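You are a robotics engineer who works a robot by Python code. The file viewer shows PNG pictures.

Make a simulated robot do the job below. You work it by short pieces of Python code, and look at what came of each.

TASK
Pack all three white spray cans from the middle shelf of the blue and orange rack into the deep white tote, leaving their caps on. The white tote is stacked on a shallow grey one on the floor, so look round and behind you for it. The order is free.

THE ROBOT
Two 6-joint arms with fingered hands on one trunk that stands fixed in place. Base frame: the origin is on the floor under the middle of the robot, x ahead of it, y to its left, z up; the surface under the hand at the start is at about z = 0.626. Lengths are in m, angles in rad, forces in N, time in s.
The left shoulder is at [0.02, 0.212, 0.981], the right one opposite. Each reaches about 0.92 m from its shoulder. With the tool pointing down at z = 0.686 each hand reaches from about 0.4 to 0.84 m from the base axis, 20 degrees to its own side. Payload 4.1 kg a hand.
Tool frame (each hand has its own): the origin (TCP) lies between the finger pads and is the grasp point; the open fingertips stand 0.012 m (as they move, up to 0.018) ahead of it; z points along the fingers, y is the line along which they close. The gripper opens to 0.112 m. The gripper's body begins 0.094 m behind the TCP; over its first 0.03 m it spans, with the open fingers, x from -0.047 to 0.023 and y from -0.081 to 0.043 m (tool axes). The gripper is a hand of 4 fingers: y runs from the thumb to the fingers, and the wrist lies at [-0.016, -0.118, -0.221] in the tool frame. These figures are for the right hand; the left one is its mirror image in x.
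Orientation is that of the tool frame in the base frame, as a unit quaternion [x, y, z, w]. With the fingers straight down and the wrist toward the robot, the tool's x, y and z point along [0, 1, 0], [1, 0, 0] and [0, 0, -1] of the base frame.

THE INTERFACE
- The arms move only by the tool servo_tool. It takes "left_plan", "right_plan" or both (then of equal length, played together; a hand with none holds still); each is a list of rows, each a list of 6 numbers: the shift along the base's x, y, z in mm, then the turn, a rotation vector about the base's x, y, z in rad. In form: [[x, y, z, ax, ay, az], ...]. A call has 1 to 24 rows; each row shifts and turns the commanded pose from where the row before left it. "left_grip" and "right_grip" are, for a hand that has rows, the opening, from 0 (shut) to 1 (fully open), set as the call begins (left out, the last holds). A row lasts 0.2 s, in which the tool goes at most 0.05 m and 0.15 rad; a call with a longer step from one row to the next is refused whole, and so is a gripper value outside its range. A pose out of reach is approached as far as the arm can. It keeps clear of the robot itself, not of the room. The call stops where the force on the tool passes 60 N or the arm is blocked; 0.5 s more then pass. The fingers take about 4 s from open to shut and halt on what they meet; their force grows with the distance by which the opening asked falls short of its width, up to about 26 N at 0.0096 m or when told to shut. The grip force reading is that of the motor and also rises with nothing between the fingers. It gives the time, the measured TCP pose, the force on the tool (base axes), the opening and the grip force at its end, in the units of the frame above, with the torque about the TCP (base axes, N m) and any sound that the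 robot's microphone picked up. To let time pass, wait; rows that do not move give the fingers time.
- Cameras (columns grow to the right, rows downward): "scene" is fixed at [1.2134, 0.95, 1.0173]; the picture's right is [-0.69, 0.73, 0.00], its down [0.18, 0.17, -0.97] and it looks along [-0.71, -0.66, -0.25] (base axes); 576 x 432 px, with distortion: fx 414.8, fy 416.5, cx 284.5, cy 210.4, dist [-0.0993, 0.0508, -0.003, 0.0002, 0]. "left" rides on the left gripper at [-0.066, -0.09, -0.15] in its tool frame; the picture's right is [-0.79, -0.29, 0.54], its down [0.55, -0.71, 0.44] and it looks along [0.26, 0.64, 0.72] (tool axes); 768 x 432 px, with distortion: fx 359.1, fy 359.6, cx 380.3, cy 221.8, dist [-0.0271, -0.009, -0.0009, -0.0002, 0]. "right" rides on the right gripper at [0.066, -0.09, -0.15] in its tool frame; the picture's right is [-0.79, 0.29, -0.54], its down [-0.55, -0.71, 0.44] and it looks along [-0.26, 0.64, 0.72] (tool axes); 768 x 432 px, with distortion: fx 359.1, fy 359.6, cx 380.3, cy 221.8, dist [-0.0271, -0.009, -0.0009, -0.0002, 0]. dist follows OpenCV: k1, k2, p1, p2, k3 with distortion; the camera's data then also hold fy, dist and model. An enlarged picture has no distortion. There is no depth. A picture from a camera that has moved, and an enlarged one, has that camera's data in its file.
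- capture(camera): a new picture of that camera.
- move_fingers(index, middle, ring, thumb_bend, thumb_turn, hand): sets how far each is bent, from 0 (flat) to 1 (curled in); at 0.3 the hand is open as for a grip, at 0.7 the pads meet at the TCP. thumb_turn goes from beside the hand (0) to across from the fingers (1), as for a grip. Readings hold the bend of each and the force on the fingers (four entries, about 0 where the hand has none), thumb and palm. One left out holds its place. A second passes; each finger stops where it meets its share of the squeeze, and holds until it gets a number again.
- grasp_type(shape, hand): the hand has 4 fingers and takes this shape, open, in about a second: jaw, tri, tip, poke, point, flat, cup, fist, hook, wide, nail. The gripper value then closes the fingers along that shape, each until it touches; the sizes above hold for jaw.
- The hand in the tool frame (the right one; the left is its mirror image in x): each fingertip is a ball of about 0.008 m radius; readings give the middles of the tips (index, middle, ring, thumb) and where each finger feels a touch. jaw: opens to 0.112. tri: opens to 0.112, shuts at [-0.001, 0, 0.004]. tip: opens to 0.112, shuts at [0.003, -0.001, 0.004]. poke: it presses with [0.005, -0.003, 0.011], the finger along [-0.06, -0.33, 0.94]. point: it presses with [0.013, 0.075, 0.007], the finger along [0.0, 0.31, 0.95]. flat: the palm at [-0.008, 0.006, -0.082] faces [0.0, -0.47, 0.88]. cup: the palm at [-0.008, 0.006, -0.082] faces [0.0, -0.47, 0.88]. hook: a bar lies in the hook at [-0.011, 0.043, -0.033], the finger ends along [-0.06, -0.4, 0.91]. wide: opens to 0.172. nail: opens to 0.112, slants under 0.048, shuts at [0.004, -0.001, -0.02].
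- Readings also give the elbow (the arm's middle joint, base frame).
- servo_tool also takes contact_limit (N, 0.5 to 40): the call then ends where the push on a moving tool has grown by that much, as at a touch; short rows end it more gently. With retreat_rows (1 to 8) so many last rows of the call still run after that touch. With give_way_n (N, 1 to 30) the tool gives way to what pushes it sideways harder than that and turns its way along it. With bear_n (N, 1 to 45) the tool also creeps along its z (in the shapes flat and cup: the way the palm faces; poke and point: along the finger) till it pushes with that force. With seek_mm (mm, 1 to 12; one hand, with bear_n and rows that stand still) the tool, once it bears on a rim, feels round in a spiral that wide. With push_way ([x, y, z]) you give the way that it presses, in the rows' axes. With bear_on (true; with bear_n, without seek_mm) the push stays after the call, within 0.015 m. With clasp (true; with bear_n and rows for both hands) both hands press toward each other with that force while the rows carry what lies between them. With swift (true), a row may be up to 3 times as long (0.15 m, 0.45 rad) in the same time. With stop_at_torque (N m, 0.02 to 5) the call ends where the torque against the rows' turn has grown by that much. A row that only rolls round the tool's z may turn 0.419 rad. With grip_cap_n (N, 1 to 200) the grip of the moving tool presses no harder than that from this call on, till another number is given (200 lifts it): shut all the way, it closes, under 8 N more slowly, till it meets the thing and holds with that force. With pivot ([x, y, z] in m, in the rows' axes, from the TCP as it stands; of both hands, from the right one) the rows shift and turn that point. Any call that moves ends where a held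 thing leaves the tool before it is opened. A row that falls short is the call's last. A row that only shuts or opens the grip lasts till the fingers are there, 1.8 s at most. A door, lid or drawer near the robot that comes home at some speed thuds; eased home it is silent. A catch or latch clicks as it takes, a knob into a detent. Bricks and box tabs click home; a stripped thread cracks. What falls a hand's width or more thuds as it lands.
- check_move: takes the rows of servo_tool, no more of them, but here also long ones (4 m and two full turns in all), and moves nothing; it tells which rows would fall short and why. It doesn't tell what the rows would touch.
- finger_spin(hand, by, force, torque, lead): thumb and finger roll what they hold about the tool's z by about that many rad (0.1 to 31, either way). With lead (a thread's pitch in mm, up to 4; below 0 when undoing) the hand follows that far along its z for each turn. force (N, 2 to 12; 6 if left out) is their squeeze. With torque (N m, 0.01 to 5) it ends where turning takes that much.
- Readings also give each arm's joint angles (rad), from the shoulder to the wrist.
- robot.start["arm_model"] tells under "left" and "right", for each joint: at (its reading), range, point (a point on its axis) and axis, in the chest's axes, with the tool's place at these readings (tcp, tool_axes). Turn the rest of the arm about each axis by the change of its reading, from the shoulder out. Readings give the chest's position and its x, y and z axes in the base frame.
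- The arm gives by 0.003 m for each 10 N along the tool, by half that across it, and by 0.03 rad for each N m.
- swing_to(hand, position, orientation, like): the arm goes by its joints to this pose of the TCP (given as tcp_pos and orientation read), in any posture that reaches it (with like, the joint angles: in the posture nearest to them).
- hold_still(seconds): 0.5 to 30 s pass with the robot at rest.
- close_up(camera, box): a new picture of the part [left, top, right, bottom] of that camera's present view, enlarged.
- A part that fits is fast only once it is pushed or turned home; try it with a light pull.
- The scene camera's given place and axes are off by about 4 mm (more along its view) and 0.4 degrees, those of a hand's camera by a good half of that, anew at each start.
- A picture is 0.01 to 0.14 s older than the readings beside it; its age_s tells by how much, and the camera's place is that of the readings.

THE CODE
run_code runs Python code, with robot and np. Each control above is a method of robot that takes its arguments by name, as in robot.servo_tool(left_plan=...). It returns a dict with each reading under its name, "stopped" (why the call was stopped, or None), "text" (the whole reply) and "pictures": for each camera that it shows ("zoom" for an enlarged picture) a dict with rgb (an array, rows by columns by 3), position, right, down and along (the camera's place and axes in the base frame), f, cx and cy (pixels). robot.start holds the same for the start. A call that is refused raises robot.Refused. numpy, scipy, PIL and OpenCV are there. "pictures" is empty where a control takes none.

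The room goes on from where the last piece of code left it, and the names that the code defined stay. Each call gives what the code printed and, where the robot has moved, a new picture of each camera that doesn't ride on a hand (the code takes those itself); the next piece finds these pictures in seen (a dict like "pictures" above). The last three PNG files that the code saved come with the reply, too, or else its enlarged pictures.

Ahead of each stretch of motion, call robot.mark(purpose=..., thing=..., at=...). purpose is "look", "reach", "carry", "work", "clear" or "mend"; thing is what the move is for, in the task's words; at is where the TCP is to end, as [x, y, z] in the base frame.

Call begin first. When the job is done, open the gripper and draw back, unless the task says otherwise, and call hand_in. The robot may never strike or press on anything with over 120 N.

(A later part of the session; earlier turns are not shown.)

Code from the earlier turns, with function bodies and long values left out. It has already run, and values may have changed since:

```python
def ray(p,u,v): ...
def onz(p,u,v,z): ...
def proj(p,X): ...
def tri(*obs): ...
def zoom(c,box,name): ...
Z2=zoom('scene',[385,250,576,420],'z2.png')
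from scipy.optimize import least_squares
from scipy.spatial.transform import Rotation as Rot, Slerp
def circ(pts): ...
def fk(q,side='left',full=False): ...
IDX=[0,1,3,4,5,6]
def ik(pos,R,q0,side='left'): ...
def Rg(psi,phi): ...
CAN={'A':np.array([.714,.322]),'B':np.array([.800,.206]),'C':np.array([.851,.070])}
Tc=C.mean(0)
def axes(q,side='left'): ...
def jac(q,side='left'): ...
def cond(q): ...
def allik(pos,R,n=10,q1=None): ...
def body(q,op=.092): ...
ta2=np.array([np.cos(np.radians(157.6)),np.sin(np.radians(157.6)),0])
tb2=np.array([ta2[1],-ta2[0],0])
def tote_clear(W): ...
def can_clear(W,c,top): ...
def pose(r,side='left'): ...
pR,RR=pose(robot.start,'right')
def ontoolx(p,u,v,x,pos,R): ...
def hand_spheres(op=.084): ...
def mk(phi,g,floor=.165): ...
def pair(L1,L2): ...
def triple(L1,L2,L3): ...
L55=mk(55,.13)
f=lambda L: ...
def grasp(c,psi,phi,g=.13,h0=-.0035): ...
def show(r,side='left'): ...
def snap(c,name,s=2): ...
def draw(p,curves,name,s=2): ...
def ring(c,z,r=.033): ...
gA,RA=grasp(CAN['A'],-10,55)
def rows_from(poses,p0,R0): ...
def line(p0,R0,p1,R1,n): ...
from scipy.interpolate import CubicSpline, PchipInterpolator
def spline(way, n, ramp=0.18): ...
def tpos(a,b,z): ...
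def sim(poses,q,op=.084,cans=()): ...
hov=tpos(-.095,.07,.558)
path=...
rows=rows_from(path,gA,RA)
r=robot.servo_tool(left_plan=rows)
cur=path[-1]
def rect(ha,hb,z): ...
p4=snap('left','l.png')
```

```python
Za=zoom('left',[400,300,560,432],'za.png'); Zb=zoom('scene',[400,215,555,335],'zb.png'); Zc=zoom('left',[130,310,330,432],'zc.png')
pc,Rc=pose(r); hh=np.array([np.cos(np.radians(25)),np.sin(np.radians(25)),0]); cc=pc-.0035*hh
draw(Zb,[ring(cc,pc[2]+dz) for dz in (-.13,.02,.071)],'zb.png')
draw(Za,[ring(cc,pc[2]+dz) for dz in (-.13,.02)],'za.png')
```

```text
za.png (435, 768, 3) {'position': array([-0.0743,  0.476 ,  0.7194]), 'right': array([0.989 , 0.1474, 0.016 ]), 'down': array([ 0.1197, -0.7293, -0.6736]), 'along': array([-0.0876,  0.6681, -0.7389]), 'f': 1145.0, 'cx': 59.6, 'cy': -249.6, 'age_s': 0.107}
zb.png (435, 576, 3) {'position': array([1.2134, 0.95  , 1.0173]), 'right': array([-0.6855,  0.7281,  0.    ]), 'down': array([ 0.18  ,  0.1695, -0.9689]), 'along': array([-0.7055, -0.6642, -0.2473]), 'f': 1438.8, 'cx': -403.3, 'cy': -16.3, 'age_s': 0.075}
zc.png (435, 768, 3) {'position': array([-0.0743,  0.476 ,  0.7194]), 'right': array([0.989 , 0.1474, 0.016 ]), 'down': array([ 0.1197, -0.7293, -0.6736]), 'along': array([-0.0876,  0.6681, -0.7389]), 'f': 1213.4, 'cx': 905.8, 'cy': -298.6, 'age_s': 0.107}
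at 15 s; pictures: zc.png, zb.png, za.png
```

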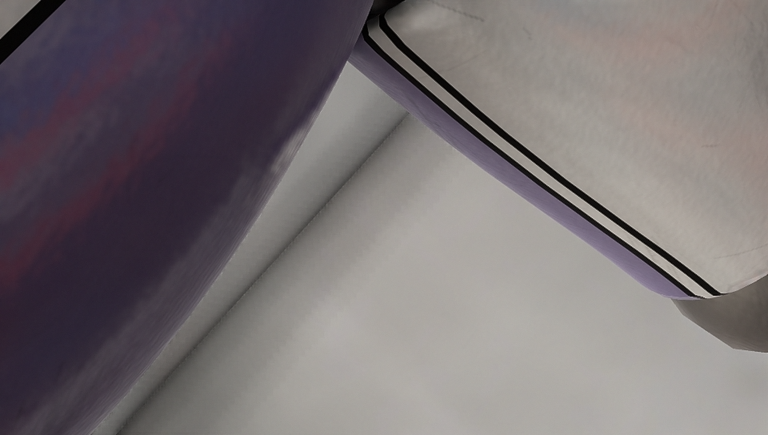

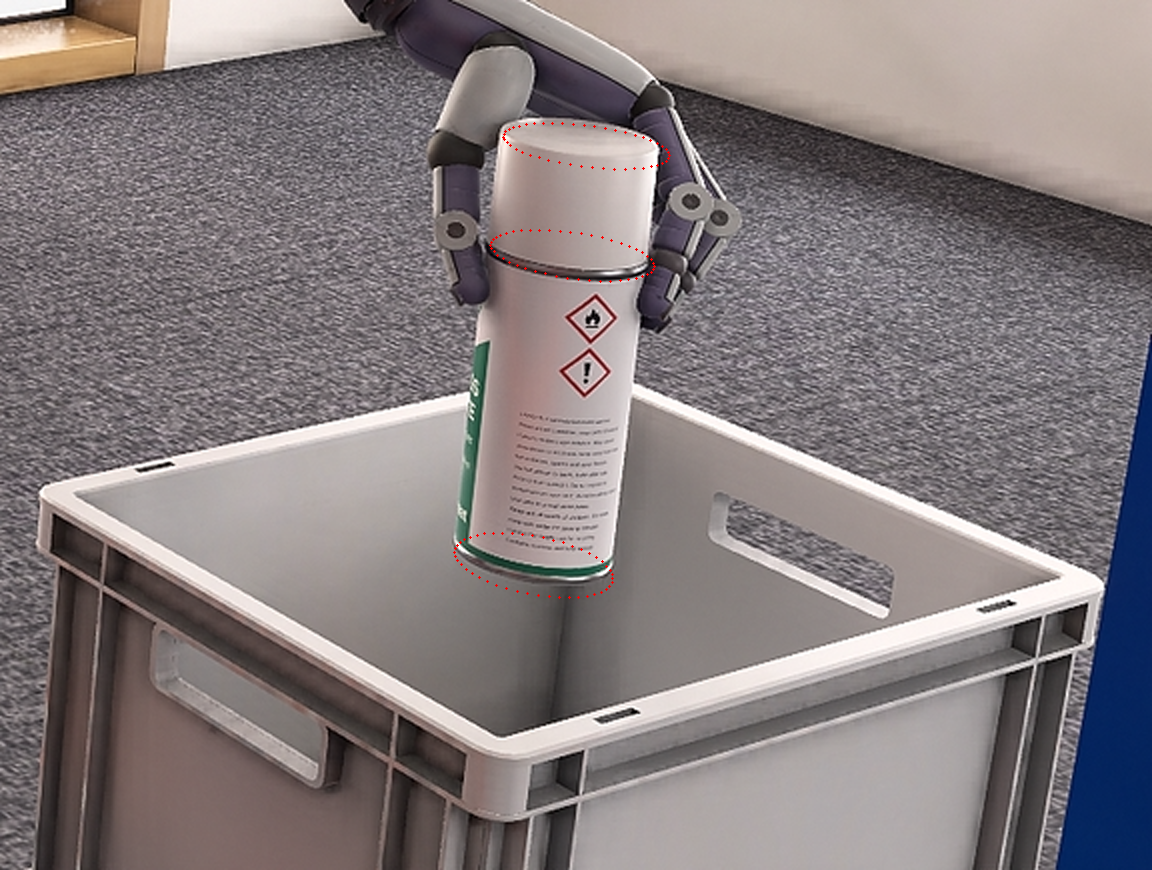

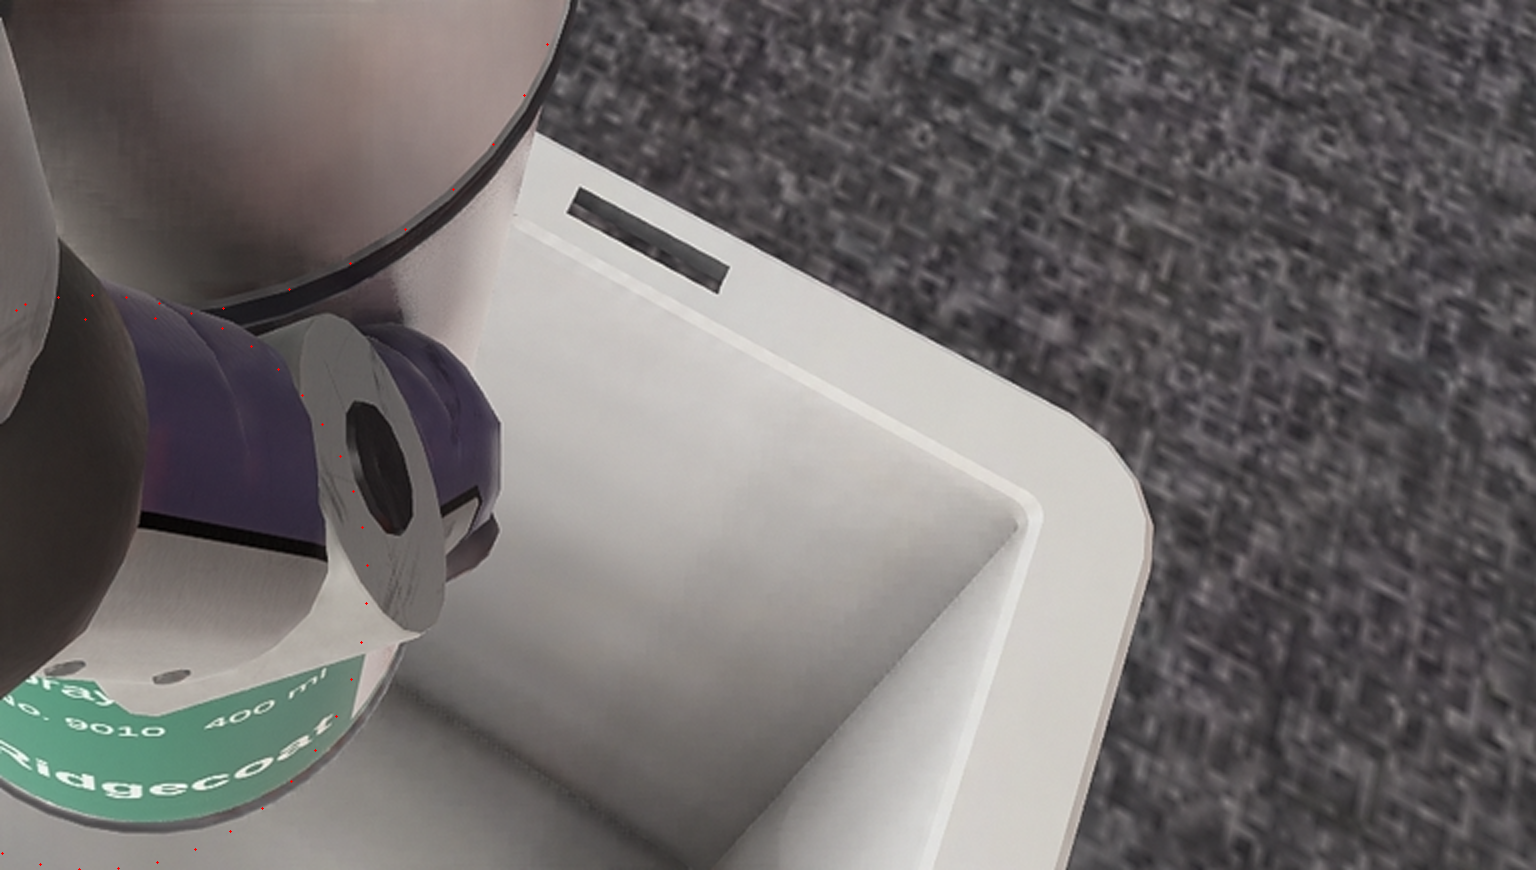

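```python
print('slot',tri((Za,324,120),(Zb,308,357)),'corner',tri((Za,516,254),(Zb,249.5,368.5)))
def tp(x,a,b,z): 
    A=np.array([np.cos(x[2]),np.sin(x[2]),0]);B=np.array([A[1],-A[0],0]);return np.array([x[0],x[1],z])+a*A+b*B
def loc(x,X):
    A=np.array([np.cos(x[2]),np.sin(x[2])]);B=np.array([A[1],-A[0]]);d=X[:2]-x[:2];return np.array([d@A,d@B])
def res(x):
    z,ha,hb,du,dv,zf=x[3:9];e=[]
    for (sa,sb),uv in [((-1,1),(249.5,368.5)),((-1,-1),(36,246)),((1,1),(531,287)),((1,-1),(317,196.5))]:
        e+=list((proj(Zb,tp(x,sa*ha,sb*hb,z))[0]+[du,dv]-uv))
    e+=list((proj(Za,tp(x,-ha,hb,z))[0]-[516,254])/3)
    e+=[(du+2)/2,(dv+2)/2]
    e+=[1000*(loc(x,onz(Za,257,112,z))[1]-hb),1000*(loc(x,onz(Za,461,434,z))[0]+ha)]
    e+=[1000*(loc(x,onz(Za,269,66,z))[1]-.15),1000*(loc(x,onz(Za,533,205,z))[1]-.15),1000*(loc(x,onz(Za,533,434,z))[0]+.2)]
    e+=[300*(loc(x,onz(Za,200,343,zf))[1]-hb),300*(loc(x,onz(Za,345,433,zf))[1]-hb),300*(loc(x,onz(Zc,408,115,zf))[0]-ha),300*(loc(x,onz(Zc,120,432,zf))[0]-ha),300*(loc(x,onz(Za,353,438,zf))[0]+ha)]
    return np.array(e)
s=least_squares(res,[Tc[0],Tc[1],np.radians(157.6),.395,.183,.133,0,0,.165]); print(s.x,np.degrees(s.x[2]),s.fun.round(1))
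TX=s.x
# can axis from the hand camera: same features before and after the lift
def ringfit(p,uv,z,rad):
    X=np.array([onz(p,u,v,z) for u,v in uv])[:,:2]
    s=least_squares(lambda c:np.linalg.norm(X-c,axis=1)-rad,cc[:2]);return s.x,np.abs(s.fun).max()
bot=ringfit(Za,[(0,396),(35,412),(75,416),(115,408),(150,390),(180,363),(198,335)],pc[2]-.129,.033)
top=ringfit(p4,np.array([(590,430),(620,358),(680,318),(770,303),(860,324),(915,372),(935,435),(900,510),(830,548),(750,554)])/2,pc[2]+.071,.0315)
print(bot,top,cc,'tilt',np.degrees((top[0]-bot[0])/.2))
```

```text
slot (array([-0.0147,  0.6301,  0.4037]), [np.float64(0.0005186946321880972), np.float64(0.0005186946321879311)]) corner (array([0.0367, 0.6003, 0.4023]), [np.float64(0.0008793756317508802), np.float64(0.000879375631750998)])
[-0.1838  0.5544  2.7329  0.3997  0.1845  0.1287 -2.7705 -2.6231  0.1703] 156.58576785681635 [-3.3 -0.4  5.3  2.6  6.4  2.5 -8.2 -4.5 -0.4  3.7 -0.4 -0.3  2.3 -0.8 -3.7 -2.6 -0.3  1.6  2.1 -0.6 -1.4 -0.3]
(array([-0.0807,  0.5718]), np.float64(0.0004934717403457384)) (array([-0.0858,  0.5667]), np.float64(0.0009660909217046737)) [-0.0863  0.5676  0.5574] tilt [-1.4574 -1.4704]
at 15 s; pictures: none, as the robot has not moved
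```

```python
def camrot(p,w):
    R=Rot.from_rotvec(w).as_matrix();q=dict(p)
    for k in ('right','down','along'): q[k]=R@p[k]
    return q
def res(x):
    z,ha,hb,zf,sa_,sb_=x[3:9];w=x[9:12];e=[];B=camrot(Zb,w);B2=camrot(Z2,w)
    for (sa,sb),uv in [((-1,1),(249.5,368.5)),((-1,-1),(36,246)),((1,1),(532,287))]: e+=list(proj(B,tp(x,sa*ha,sb*hb,z))[0]-uv)
    for (sa,sb),uv in [((-1,1),(308,357)),((-1,-1),(77,233)),((1,1),(497.5,303))]: e+=list(proj(B,tp(x,sa*sa_,sb*sb_,z))[0]-uv)
    e+=list(proj(B2,tp(x,sa_,-sb_,z))[0]-[279,50])
    e+=list((proj(Za,tp(x,-ha,hb,z))[0]-[516,254])/3)+list((proj(Za,tp(x,-sa_,sb_,z))[0]-[324,120])/3)
    e+=list(w/.007)
    e+=[1000*(loc(x,onz(Za,257,112,z))[1]-hb),1000*(loc(x,onz(Za,461,434,z))[0]+ha)]
    e+=[100*(loc(x,onz(Za,200,343,zf))[1]-hb),100*(loc(x,onz(Za,345,433,zf))[1]-hb),100*(loc(x,onz(Zc,408,115,zf))[0]-ha),100*(loc(x,onz(Zc,120,432,zf))[0]-ha),100*(loc(x,onz(Za,353,438,zf))[0]+ha)]
    return np.array(e)
s=least_squares(res,[Tc[0],Tc[1],np.radians(157.6),.395,.183,.133,.165,.13,.14,0,0,0]); print(s.x,np.degrees(s.x[2]),s.fun.round(1))
TX=s.x
```

```text
[-0.1811  0.5507  2.7469  0.3985  0.1824  0.1325  0.1764  0.1225  0.1401  0.0015 -0.0029 -0.0021] 157.38594753238684 [-0.  -0.4  0.1  0.  -0.1  0.1 -0.1  0.6  0.1 -0.1  0.2 -0.3 -0.2  0.2  0.5 -0.1 -0.3  0.2  0.2 -0.4 -0.3 -0.  -0.3  0.1  0.1 -0.  -0.1 -0. ]
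at 15 s; pictures: none, as the robot has not moved
```

```python
Tc=np.array([TX[0],TX[1],TX[3]]); ta2=np.array([np.cos(TX[2]),np.sin(TX[2]),0]); tb2=np.array([ta2[1],-ta2[0],0]); HA,HB,RIM=.182,.132,.399
L55=mk(54,.129,.172);L46=mk(44,.129,.172)
triple(L55,L55,L46)
f=lambda L,m:[c for c in L if c['psi']>=m]
triple(f(L55,20),f(L55,20),L46)
triple(f(L55,0),f(L55,0),L46)
```

```text
0.0242
   -0.115 0.040 -10 0.025 [ 2.07  1.81  0.    1.27 -1.21 -1.1   0.66] 0.076
   0.005 0.070 50 0.027 [ 1.87  1.82  0.    1.25 -0.13 -1.14  0.97] 0.123
   0.110 -0.005 120 0.024 [ 1.79  1.9   0.    0.69  1.27 -0.84  0.83] 0.06
0.0198
   -0.085 0.070 50 0.022 [ 1.67  1.84  0.    1.4   0.07 -1.3   0.96] 0.136
   0.035 0.070 50 0.027 [ 1.92  1.82  0.    1.17 -0.19 -1.07  0.98] 0.111
   0.110 -0.020 130 0.021 [ 1.79  1.91  0.    0.59  1.52 -0.86  0.69] 0.054
0.0198
   -0.085 0.070 50 0.022 [ 1.67  1.84  0.    1.4   0.07 -1.3   0.96] 0.136
   0.035 0.070 50 0.027 [ 1.92  1.82  0.    1.17 -0.19 -1.07  0.98] 0.111
   0.110 -0.020 130 0.021 [ 1.79  1.91  0.    0.59  1.52 -0.86  0.69] 0.054
at 15 s; pictures: none, as the robot has not moved
```

```python
def inhand(bot,top,pc,Rc,k=.85):
    u=np.r_[(top-bot)/.2*k,1];u/=np.linalg.norm(u)
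    return Rc.T@(np.r_[bot,pc[2]-.129]-pc),Rc.T@u
def place(a,b,zb,psi,phi,ih):
    R=Rg(psi,phi);u=R@ih[1];R=Rot.from_rotvec(np.cross(u,[0,0,1])).as_matrix()@R
    return tpos(a,b,zb)-R@ih[0],R
ihA=inhand(bot[0],top[0],pc,Rc); print(ihA)
for a,b,psi in [(-.095,.075,42),(-.09,.075,45),(-.09,.075,40),(-.085,.075,45),(-.1,.075,35)]:
    p,R=place(a,b,.172,psi,55,ihA); sim([(p,R)],np.array(r['left_joint angles']))
pA1=place(-.09,.075,.19,43,55,ihA); pA2=place(-.09,.075,.16,43,55,ihA)
path=line(*cur,*pA1,9); sim(path+[pA2],np.array(r['left_joint angles']))
print(robot.check_move(left_plan=rows_from(path+[pA2],*cur))['text'])
```

```text
(array([0.0714, 0.0016, 0.1075]), array([-0.5502, -0.0118, -0.835 ]))
[-0.064  0.584  0.301] [ 1.7   1.8   1.44 -0.05 -1.28  0.87] 0.0 0.14 tote 0.015 []
[-0.069  0.586  0.301] [ 1.68  1.8   1.43  0.01 -1.27  0.9 ] 0.0 0.139 tote 0.017 []
[-0.069  0.586  0.301] [ 1.73  1.8   1.43 -0.1  -1.27  0.85] 0.0 0.139 tote 0.014 []
[-0.073  0.587  0.301] [ 1.7   1.8   1.42 -0.01 -1.26  0.89] 0.0 0.14 tote 0.017 []
[-0.06   0.582  0.301] [ 1.74  1.8   1.45 -0.19 -1.28  0.81] 0.0 0.136 tote 0.011 []
[-0.082  0.571  0.543] [ 1.98  1.19  2.33 -0.53 -1.52  0.59] 0.0 0.12 tote 0.127 []
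[-0.081  0.573  0.52 ] [ 1.95  1.26  2.27 -0.47 -1.54  0.62] 0.0 0.123 tote 0.106 []
[-0.079  0.575  0.49 ] [ 1.91  1.33  2.18 -0.4  -1.54  0.66] 0.0 0.125 tote 0.082 []
[-0.077  0.577  0.456] [ 1.86  1.42  2.07 -0.32 -1.53  0.71] 0.0 0.129 tote 0.056 []
[-0.075  0.579  0.421] [ 1.82  1.5   1.95 -0.25 -1.49  0.76] 0.0 0.132 tote 0.029 []
[-0.073  0.581  0.387] [ 1.78  1.59  1.82 -0.18 -1.45  0.8 ] 0.0 0.136 tote 0.018 []
[-0.071  0.583  0.357] [ 1.74  1.66  1.7  -0.12 -1.4   0.84] 0.0 0.139 tote 0.017 []
[-0.07   0.585  0.334] [ 1.72  1.72  1.59 -0.07 -1.35  0.86] 0.0 0.14 tote 0.017 []
[-0.069  0.586  0.319] [ 1.7   1.75  1.52 -0.04 -1.31  0.88] 0.0 0.14 tote 0.016 []
[-0.069  0.586  0.289] [ 1.7   1.84  1.37 -0.04 -1.24  0.88] 0.0 0.139 tote 0.016 []
every row is in reach
left fingertips at the last pose, as now bent (base frame): [[-0.085, 0.617, 0.29], [-0.099, 0.608, 0.279], [-0.109, 0.59, 0.272], [-0.041, 0.558, 0.287]]
at 15 s; pictures: scene
```

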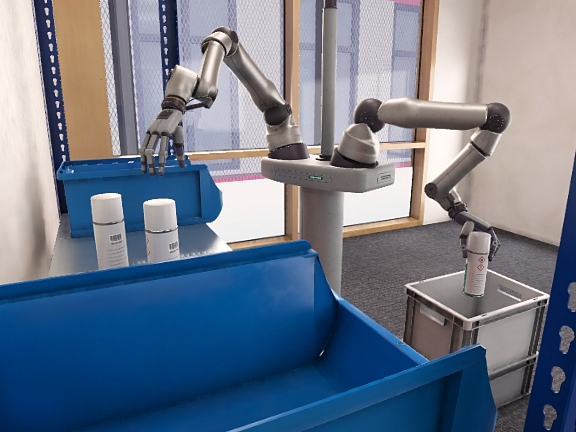

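```python
pA1=place(-.088,.077,.195,44,55,ihA)
r=robot.servo_tool(left_plan=rows_from(line(*cur,*pA1,9),*cur)); show(r)
if r['stopped'] is None and np.linalg.norm(np.array(r['left_wrist_force'])-[0,0,-3.7])<2.5:
    r=robot.servo_tool(left_plan=[[0,0,-3.5,0,0,0]]*11,contact_limit=3.5); show(r)
p5=snap('left','l.png'); Z=zoom('scene',[400,215,555,335],'z.png')
```

```text
stopped None t 17.5
  tcp_pos [-0.0709, 0.5876, 0.323]
  orientation [-0.36, 0.887, 0.1, 0.27]
  wrist_force [0.1, 0.5, -3.7]
  wrist_torque [0.0, -0.01, -0.04]
  opening 0.0559
  grip_force 20.1
  finger forces [11.2, 5.9, 3.0, 0.1, 19.8, 0.1]
  fingertips [[-0.0083, 0.0335, 0.0039], [0.0105, 0.0373, 0.004], [0.0317, 0.031, -0.0006], [-0.0009, -0.0393, 0.0029]]
  joint angles [1.698, 1.742, 0.0, 1.531, -0.026, -1.307, 0.888]
stopped stopped in row 8 (left hand): the force on the tool changed by as much as was asked; the commanded pose now lies on the row's line, as far along as the tool got t 19.6
  tcp_pos [-0.0699, 0.588, 0.3033]
  orientation [-0.359, 0.888, 0.1, 0.27]
  wrist_force [0.6, 0.2, -1.6]
  wrist_torque [0.03, 0.0, 0.0]
  opening 0.0556
  grip_force 19.9
  finger forces [10.6, 6.0, 3.3, 0.0, 20.3, 0.0]
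  fingertips [[-0.0093, 0.0348, 0.0056], [0.0105, 0.0373, 0.004], [0.0308, 0.0301, 0.0002], [0.0006, -0.0388, 0.0032]]
  joint angles [1.696, 1.794, 0.0, 1.433, -0.024, -1.262, 0.888]
z.png (435, 576, 3) {'position': array([1.2134, 0.95  , 1.0173]), 'right': array([-0.6855,  0.7281,  0.    ]), 'down': array([ 0.18  ,  0.1695, -0.9689]), 'along': array([-0.7055, -0.6642, -0.2473]), 'f': 1438.8, 'cx': -403.3, 'cy': -16.3, 'age_s': 0.092}
at 20 s; pictures: scene, l.png, z.png
```

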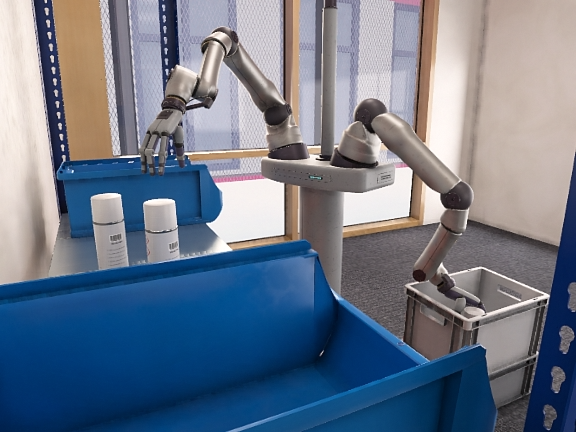

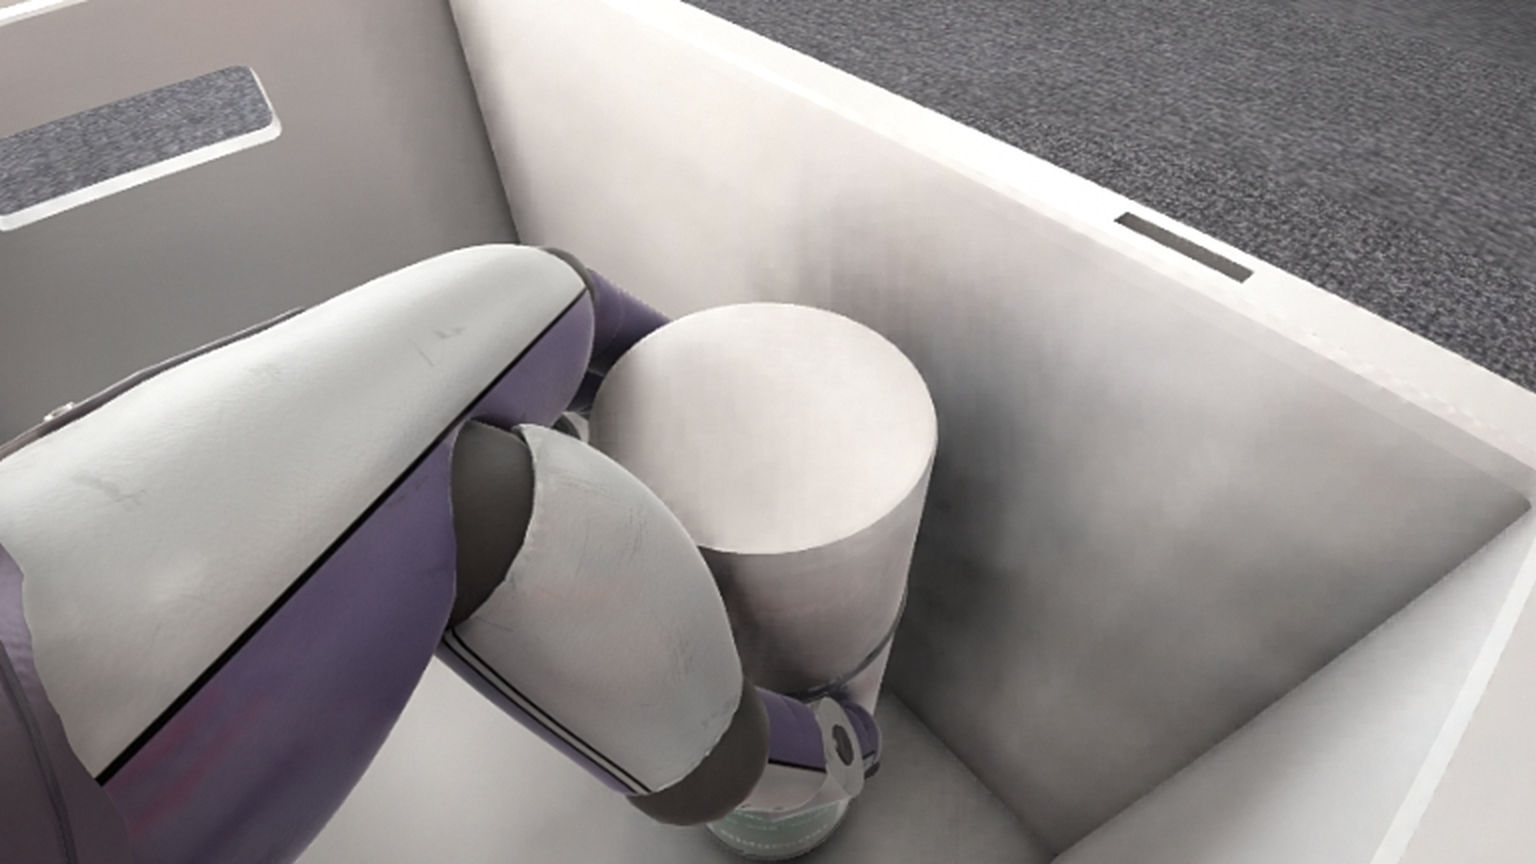

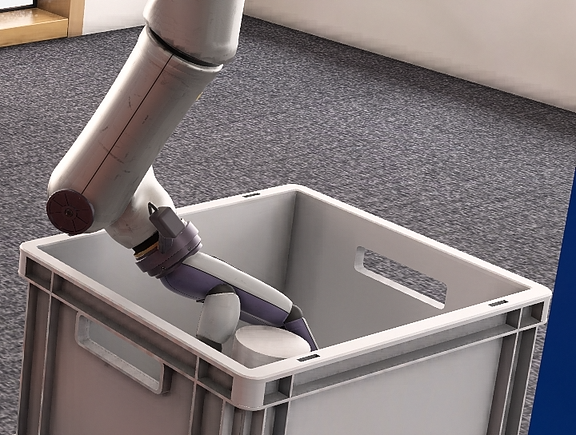

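```python
pc,Rc=pose(r); Rc=pA1[1]
up=pc+[-.004,-.004,.17]
robot.mark(purpose='clear',thing='first white spray can',at=up.tolist())
r=robot.servo_tool(left_plan=[[0]*6],left_grip=.82); show(r)
if max(r['left_finger forces'])<.8:
    r=robot.servo_tool(left_plan=rows_from(line(pc,Rc,up,Rg(44,55),6),pc,Rc)); show(r)
cur=(up,Rg(44,55))
p6=snap('left','l.png'); placed=[(tpos(-.088,.077,0)[:2],.376)]
draw(p6,[rect(HA,HB,.3985),rect(HA,HB,.174),ring(placed[0][0],.375,.0315)],'l.png')
```

```text
stopped None t 20.9
  tcp_pos [-0.0683, 0.5877, 0.3043]
  orientation [-0.359, 0.888, 0.1, 0.27]
  wrist_force [0.4, -0.4, 0.0]
  wrist_torque [0.01, 0.01, -0.03]
  opening 0.0934
  grip_force 0.3
  finger forces [0.1, 0.1, 0.0, 0.1, 0.1, 0.0]
  fingertips [[-0.0101, 0.0527, 0.0047], [0.0107, 0.0547, 0.0047], [0.033, 0.0536, 0.0004], [-0.0007, -0.0549, 0.0025]]
  joint angles [1.695, 1.794, 0.0, 1.433, -0.023, -1.26, 0.888]
stopped None t 22.6
  tcp_pos [-0.0747, 0.5845, 0.4741]
  orientation [-0.358, 0.884, 0.113, 0.278]
  wrist_force [0.6, 0.6, -0.4]
  wrist_torque [0.01, -0.01, 0.01]
  opening 0.0932
  grip_force 0.1
  finger forces [0.0, 0.1, 0.0, 0.0, 0.1, 0.0]
  fingertips [[-0.0101, 0.0527, 0.0047], [0.0107, 0.0547, 0.0047], [0.0326, 0.0546, 0.0002], [-0.0007, -0.0549, 0.0025]]
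  joint angles [1.738, 1.401, 0.0, 2.115, -0.065, -1.578, 0.88]
at 23 s; pictures: scene, l.png
```

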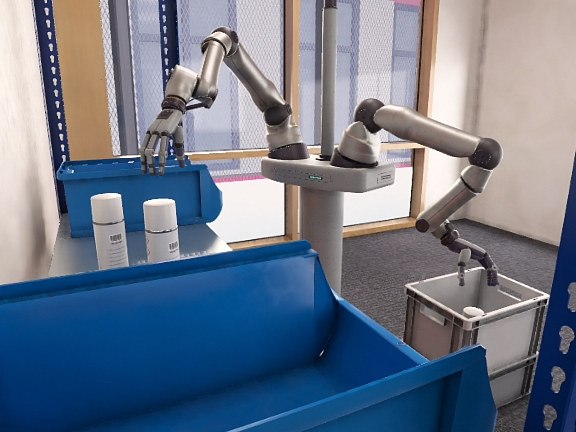

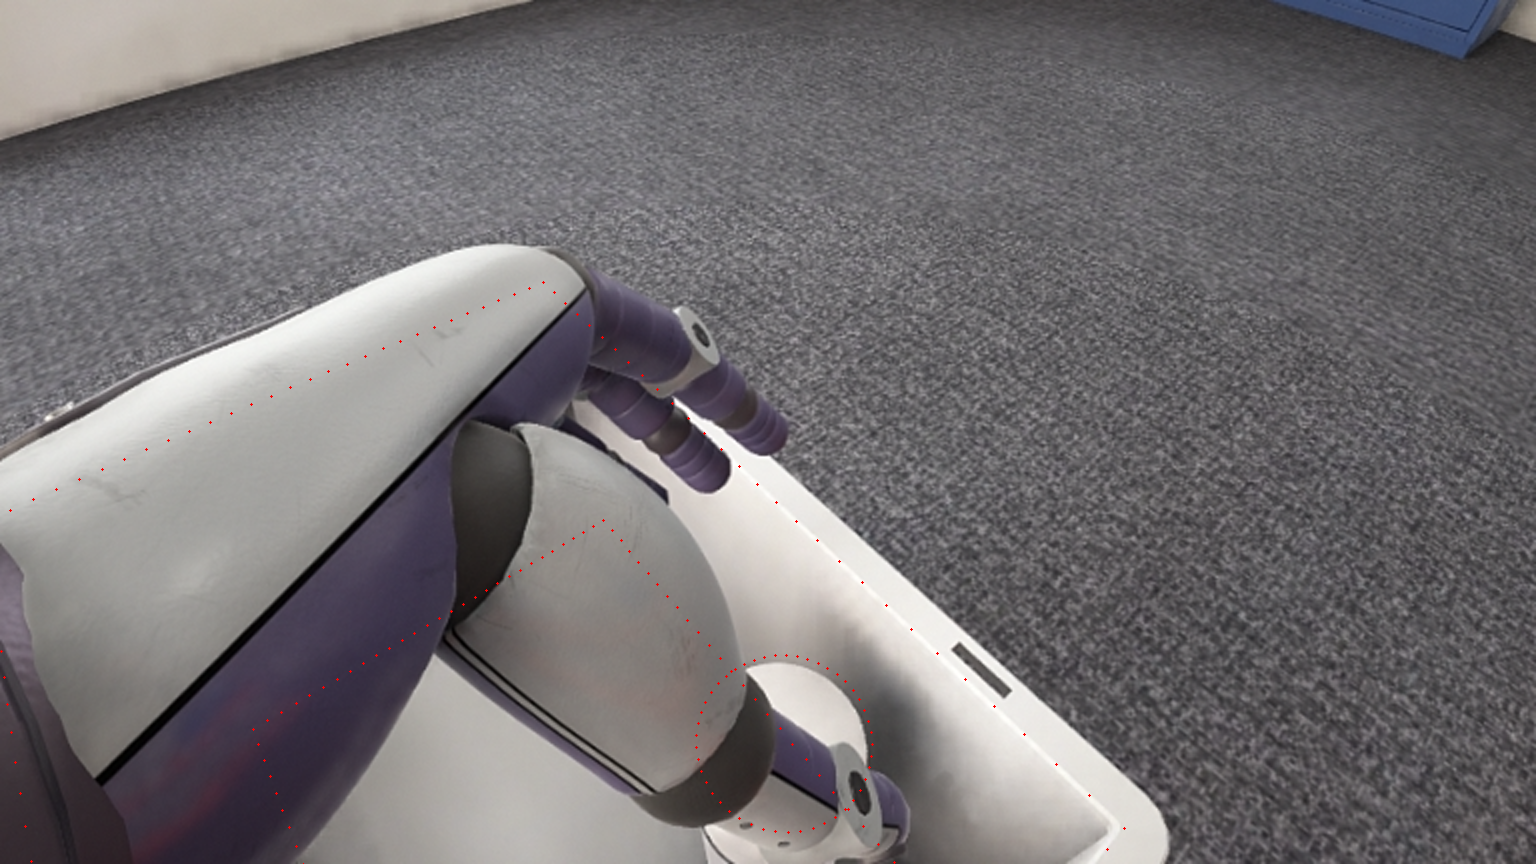

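```python
gB,RB=grasp(CAN['B'],-22,54); preB=gB-.11*RB[:,2]
path=spline([[*up,44,55],[.03,.605,.535,34,55],[.27,.60,.66,15,55],[.56,.41,.83,-10,54],[*preB,-22,54]],24,.15)
sim(path,np.array(r['left_joint angles']),.112,[(CAN['B'],.828),(CAN['C'],.828)])
rows=rows_from(path,*cur); print(np.linalg.norm(np.array(rows)[:,:3],axis=1).round(0))
pR2=np.array([.52,-.22,.94])
rrows=rows_from(line(pR,RR,pR2,RR,14),pR,RR)+[[0]*6]*10
print(robot.check_move(left_plan=rows,right_plan=rrows)['text'])
print(ik(pR2,RR,robot.start['right_joint angles'],'right'))
qq=np.array(robot.start['right_joint angles'])
for p,R in line(pR,RR,pR2,RR,7):
    qq,e=ik(p,R,qq,'right');J=jac(qq,'right');print(qq,e,np.sign(np.linalg.det(J))*np.linalg.svd(J)[1][-1])
```

```text
[-0.061  0.587  0.481] [ 1.71  1.38  2.14 -0.06 -1.59  0.87] 0.0 0.125 tote 0.068 [np.float64(0.764), np.float64(0.855)]
[-0.039  0.592  0.495] [ 1.66  1.34  2.19 -0.04 -1.59  0.86] 0.0 0.124 tote 0.071 [np.float64(0.75), np.float64(0.842)]
[-0.007  0.598  0.514] [ 1.59  1.29  2.24 -0.01 -1.59  0.86] 0.0 0.123 tote 0.084 [np.float64(0.73), np.float64(0.823)]
[0.034 0.606 0.537] [ 1.49  1.22  2.29  0.03 -1.58  0.85] 0.0 0.123 tote 0.107 [np.float64(0.704), np.float64(0.799)]
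[0.077 0.611 0.56 ] [ 1.38  1.15  2.33  0.08 -1.54  0.84] 0.0 0.125 tote 0.132 [np.float64(0.674), np.float64(0.772)]
[0.121 0.614 0.582] [ 1.27  1.07  2.35  0.14 -1.49  0.83] 0.0 0.121 tote 0.159 [np.float64(0.644), np.float64(0.743)]
[0.166 0.614 0.605] [ 1.16  1.    2.36  0.2  -1.42  0.82] 0.0 0.116 tote 0.189 [np.float64(0.613), np.float64(0.714)]
[0.209 0.611 0.627] [ 1.05  0.93  2.36  0.26 -1.34  0.79] 0.0 0.112 tote 0.226 [np.float64(0.581), np.float64(0.684)]
[0.252 0.604 0.65 ] [ 0.94  0.86  2.35  0.33 -1.26  0.75] 0.0 0.107 tote 0.268 [np.float64(0.549), np.float64(0.653)]
[0.294 0.593 0.674] [ 0.83  0.79  2.34  0.4  -1.17  0.7 ] 0.0 0.102 tote 0.311 [np.float64(0.517), np.float64(0.623)]
[0.333 0.577 0.699] [ 0.73  0.73  2.32  0.47 -1.09  0.64] 0.0 0.096 tote 0.357 [np.float64(0.488), np.float64(0.594)]
[0.371 0.558 0.724] [ 0.63  0.67  2.29  0.55 -1.01  0.57] 0.0 0.09 tote 0.402 [np.float64(0.461), np.float64(0.566)]
[0.408 0.536 0.749] [ 0.53  0.62  2.24  0.64 -0.93  0.47] 0.0 0.083 tote 0.448 [np.float64(0.428), np.float64(0.541)]
[0.444 0.51  0.772] [ 0.44  0.58  2.19  0.74 -0.86  0.37] 0.0 0.077 tote 0.493 [np.float64(0.387), np.float64(0.512)]
[0.479 0.483 0.793] [ 0.35  0.56  2.12  0.85 -0.8   0.25] 0.0 0.072 tote 0.537 [np.float64(0.345), np.float64(0.47)]
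[0.513 0.453 0.811] [ 0.27  0.56  2.04  0.97 -0.76  0.12] 0.0 0.068 tote 0.582 [np.float64(0.303), np.float64(0.427)]
[0.548 0.421 0.826] [ 0.2   0.57  1.95  1.09 -0.73 -0.01] 0.0 0.066 tote 0.624 [np.float64(0.26), np.float64(0.382)]
[0.583 0.388 0.836] [ 0.13  0.61  1.84  1.2  -0.7  -0.14] 0.0 0.065 tote 0.664 [np.float64(0.216), np.float64(0.336)]
[0.618 0.354 0.843] [ 0.07  0.66  1.73  1.31 -0.69 -0.27] 0.0 0.065 tote 0.704 [np.float64(0.172), np.float64(0.29)]
[0.654 0.319 0.846] [ 0.02  0.72  1.6   1.41 -0.68 -0.39] 0.0 0.065 tote 0.743 [np.float64(0.13), np.float64(0.243)]
[0.688 0.285 0.846] [-0.02  0.8   1.46  1.51 -0.68 -0.51] 0.0 0.065 tote 0.78 [np.float64(0.092), np.float64(0.198)]
[0.714 0.259 0.846] [-0.05  0.86  1.33  1.6  -0.68 -0.62] 0.0 0.066 tote 0.808 [np.float64(0.067), np.float64(0.162)]
[0.732 0.24  0.845] [-0.07  0.91  1.24  1.66 -0.68 -0.7 ] 0.0 0.066 tote 0.825 [np.float64(0.054), np.float64(0.137)]
[0.743 0.229 0.845] [-0.07  0.94  1.18  1.7  -0.69 -0.75] 0.0 0.066 tote 0.834 [np.float64(0.042), np.float64(0.123)]
[15. 26. 37. 48. 49. 49. 49. 49. 49. 49. 49. 49. 49. 49. 49. 49. 49. 49. 49. 49. 48. 37. 26. 15.]
every row is in reach
left fingertips at the last pose, as now bent (base frame): [[0.774, 0.274, 0.848], [0.758, 0.282, 0.836], [0.739, 0.289, 0.826], [0.724, 0.177, 0.843]]
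right fingertips at the last pose, as now bent (base frame): [[0.571, -0.179, 0.936], [0.582, -0.199, 0.936], [0.593, -0.219, 0.94], [0.464, -0.249, 0.938]]
(array([-0.124 ,  0.319 ,  0.    ,  1.9672, -0.2589,  0.3063, -0.2377]), np.float64(9.74970503560285e-12))
[-0.3424  0.8117  0.      1.6906 -1.0705  0.2182  0.7636] 3.930787269137169e-14 0.015868513221845664
[-0.3     0.7226  0.      1.7997 -1.1369  0.1869  0.7963] 1.9781739017427265e-11 0.013628844429148182
[-0.2555  0.6188  0.      1.9016 -1.0999  0.1644  0.722 ] 1.1173395517033262e-11 0.01174035674443354
[-0.2247  0.5169  0.      1.9613 -0.8573  0.1727  0.4509] 5.2152237385031234e-09 0.01294480002608964
[-0.1931  0.4282  0.      1.9738 -0.5519  0.2182  0.1152] 1.4339558639387711e-13 0.021150633382177406
[-0.1535  0.3592  0.      1.9715 -0.3544  0.2705 -0.1174] 8.473862400176677e-11 0.03084361806271693
[-0.124   0.319   0.      1.9672 -0.2589  0.3063 -0.2377] 9.019834402662958e-09 0.03692744521611249
at 23 s; pictures: scene
```

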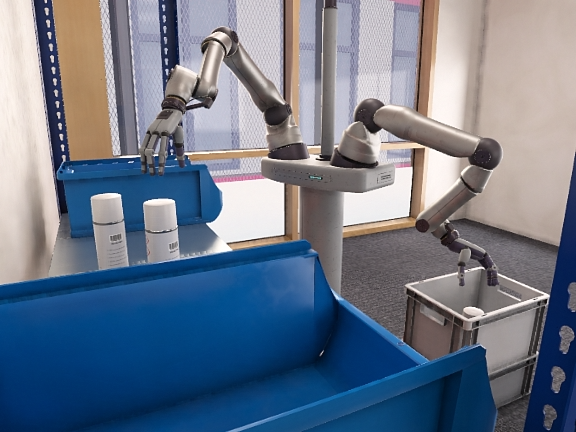

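```python
robot.mark(purpose='reach',thing='second white spray can',at=gB.tolist())
r=robot.servo_tool(left_plan=rows,right_plan=rrows,left_grip=1); show(r); print(r['right_tcp_pos'],r['right_wrist_force'])
cur=path[-1]
p7=snap('left','l.png'); draw(p7,[ring(CAN[c],z,rad) for c in 'B' for z,rad in ((.627,.033),(.776,.033),(.827,.0315))],'l.png')
```

```text
stopped None t 27.9
  tcp_pos [0.743, 0.229, 0.8464]
  orientation [0.182, 0.933, -0.058, 0.304]
  wrist_force [0.2, 0.6, 1.2]
  wrist_torque [0.02, -0.02, 0.0]
  opening 0.1069
  grip_force 0.2
  finger forces [0.0, 0.0, 0.1, 0.0, 0.1, 0.0]
  fingertips [[-0.0128, 0.0633, 0.0045], [0.0116, 0.0636, 0.0038], [0.0339, 0.0639, 0.0001], [0.0005, -0.0637, 0.0023]]
  joint angles [-0.075, 0.944, 0.0, 1.183, 1.691, -0.686, -0.742]
[0.5201, -0.2188, 0.941] [0.2, 0.1, -0.4]
at 28 s; pictures: scene, l.png
```

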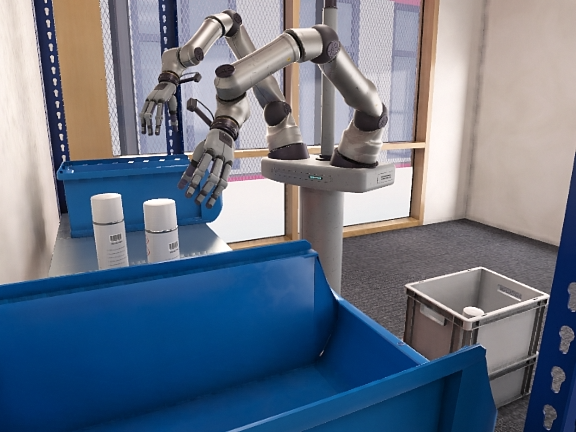

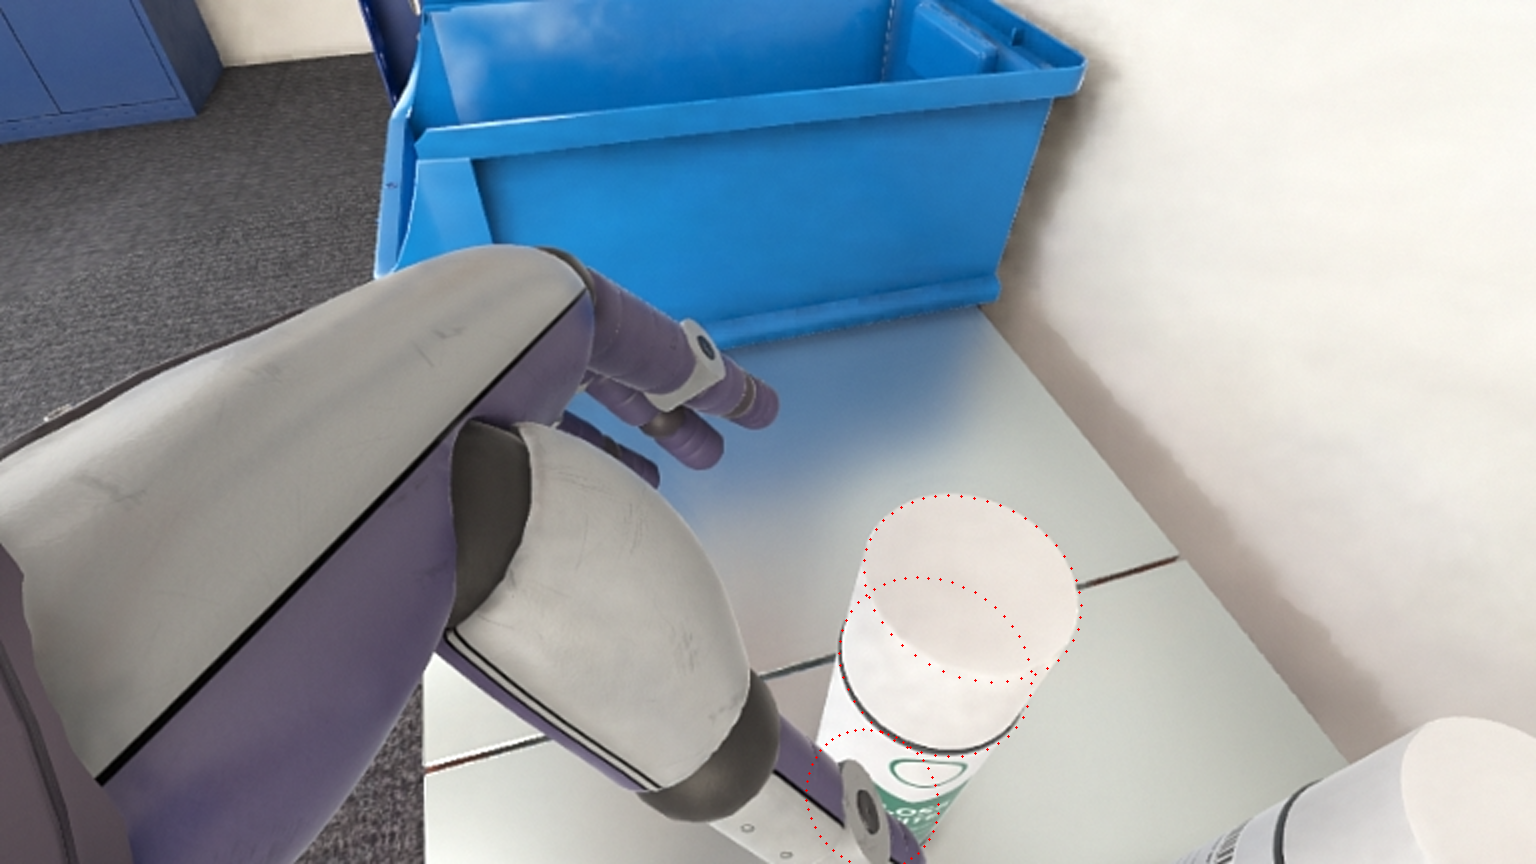

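```python
r=robot.servo_tool(left_plan=rows_from(line(*cur,gB,RB,6),*cur)); show(r)
if r['stopped'] is None and max(r['left_finger forces'])<1:
    r=robot.servo_tool(left_plan=[[0]*6],left_grip=0,grip_cap_n=20); show(r); print(r.get('left_touch'))
p8=snap('left','l.png'); Z=zoom('scene',[110,140,250,270],'z.png')
# places for the second and third can
cA=dict(a=-.087,b=.075,psi=44,q=np.zeros(7),pos=tpos(-.087,.075,.3),cl=1,cond=0)
L55=mk(54,.129,.174);L46=mk(44,.129,.174); triple([cA],L55,L46)
```

```text
stopped None t 29.5
  tcp_pos [0.803, 0.204, 0.7575]
  orientation [0.183, 0.933, -0.057, 0.304]
  wrist_force [0.1, 0.1, 0.3]
  wrist_torque [-0.04, -0.01, -0.04]
  opening 0.1069
  grip_force 0.0
  finger forces [0.1, 0.0, 0.0, 0.0, 0.1, 0.0]
  fingertips [[-0.0128, 0.0633, 0.0045], [0.0116, 0.0636, 0.0038], [0.0339, 0.0639, 0.0001], [0.0005, -0.0637, 0.0023]]
  joint angles [-0.044, 1.272, 0.0, 0.763, 1.794, -0.675, -0.894]
stopped None t 32.6
  tcp_pos [0.8029, 0.2041, 0.7572]
  orientation [0.182, 0.933, -0.058, 0.304]
  wrist_force [-0.6, 1.0, -0.3]
  wrist_torque [-0.03, 0.0, -0.01]
  opening 0.0574
  grip_force 19.7
  finger forces [10.9, 6.6, 2.1, 0.0, 19.3, 0.0]
  fingertips [[-0.0094, 0.036, 0.0044], [0.0111, 0.0389, 0.0043], [0.0305, 0.0327, -0.0003], [0.0004, -0.037, 0.0032]]
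  joint angles [-0.044, 1.272, 0.0, 0.766, 1.792, -0.674, -0.89]
[[-0.0079, 0.0316, 0.0019], [0.0107, 0.0327, 0.0036], [0.029, 0.0279, 0.0018], [-0.0004, -0.0318, 0.0035]]
z.png (435, 576, 3) {'position': array([1.2134, 0.95  , 1.0173]), 'right': array([-0.6855,  0.7281,  0.    ]), 'down': array([ 0.18  ,  0.1695, -0.9689]), 'along': array([-0.7055, -0.6642, -0.2473]), 'f': 1367.8, 'cx': 638.3, 'cy': 234.5, 'age_s': 0.085}
0.0199
   -0.087 0.075 44 1 [0. 0. 0. 0. 0. 0. 0.] 0
   0.020 0.070 50 0.027 [ 1.9   1.81  0.    1.23 -0.16 -1.11  0.97] 0.119
   0.110 -0.020 130 0.021 [ 1.79  1.9   0.    0.61  1.52 -0.86  0.7 ] 0.055
at 33 s; pictures: scene, l.png, z.png
```

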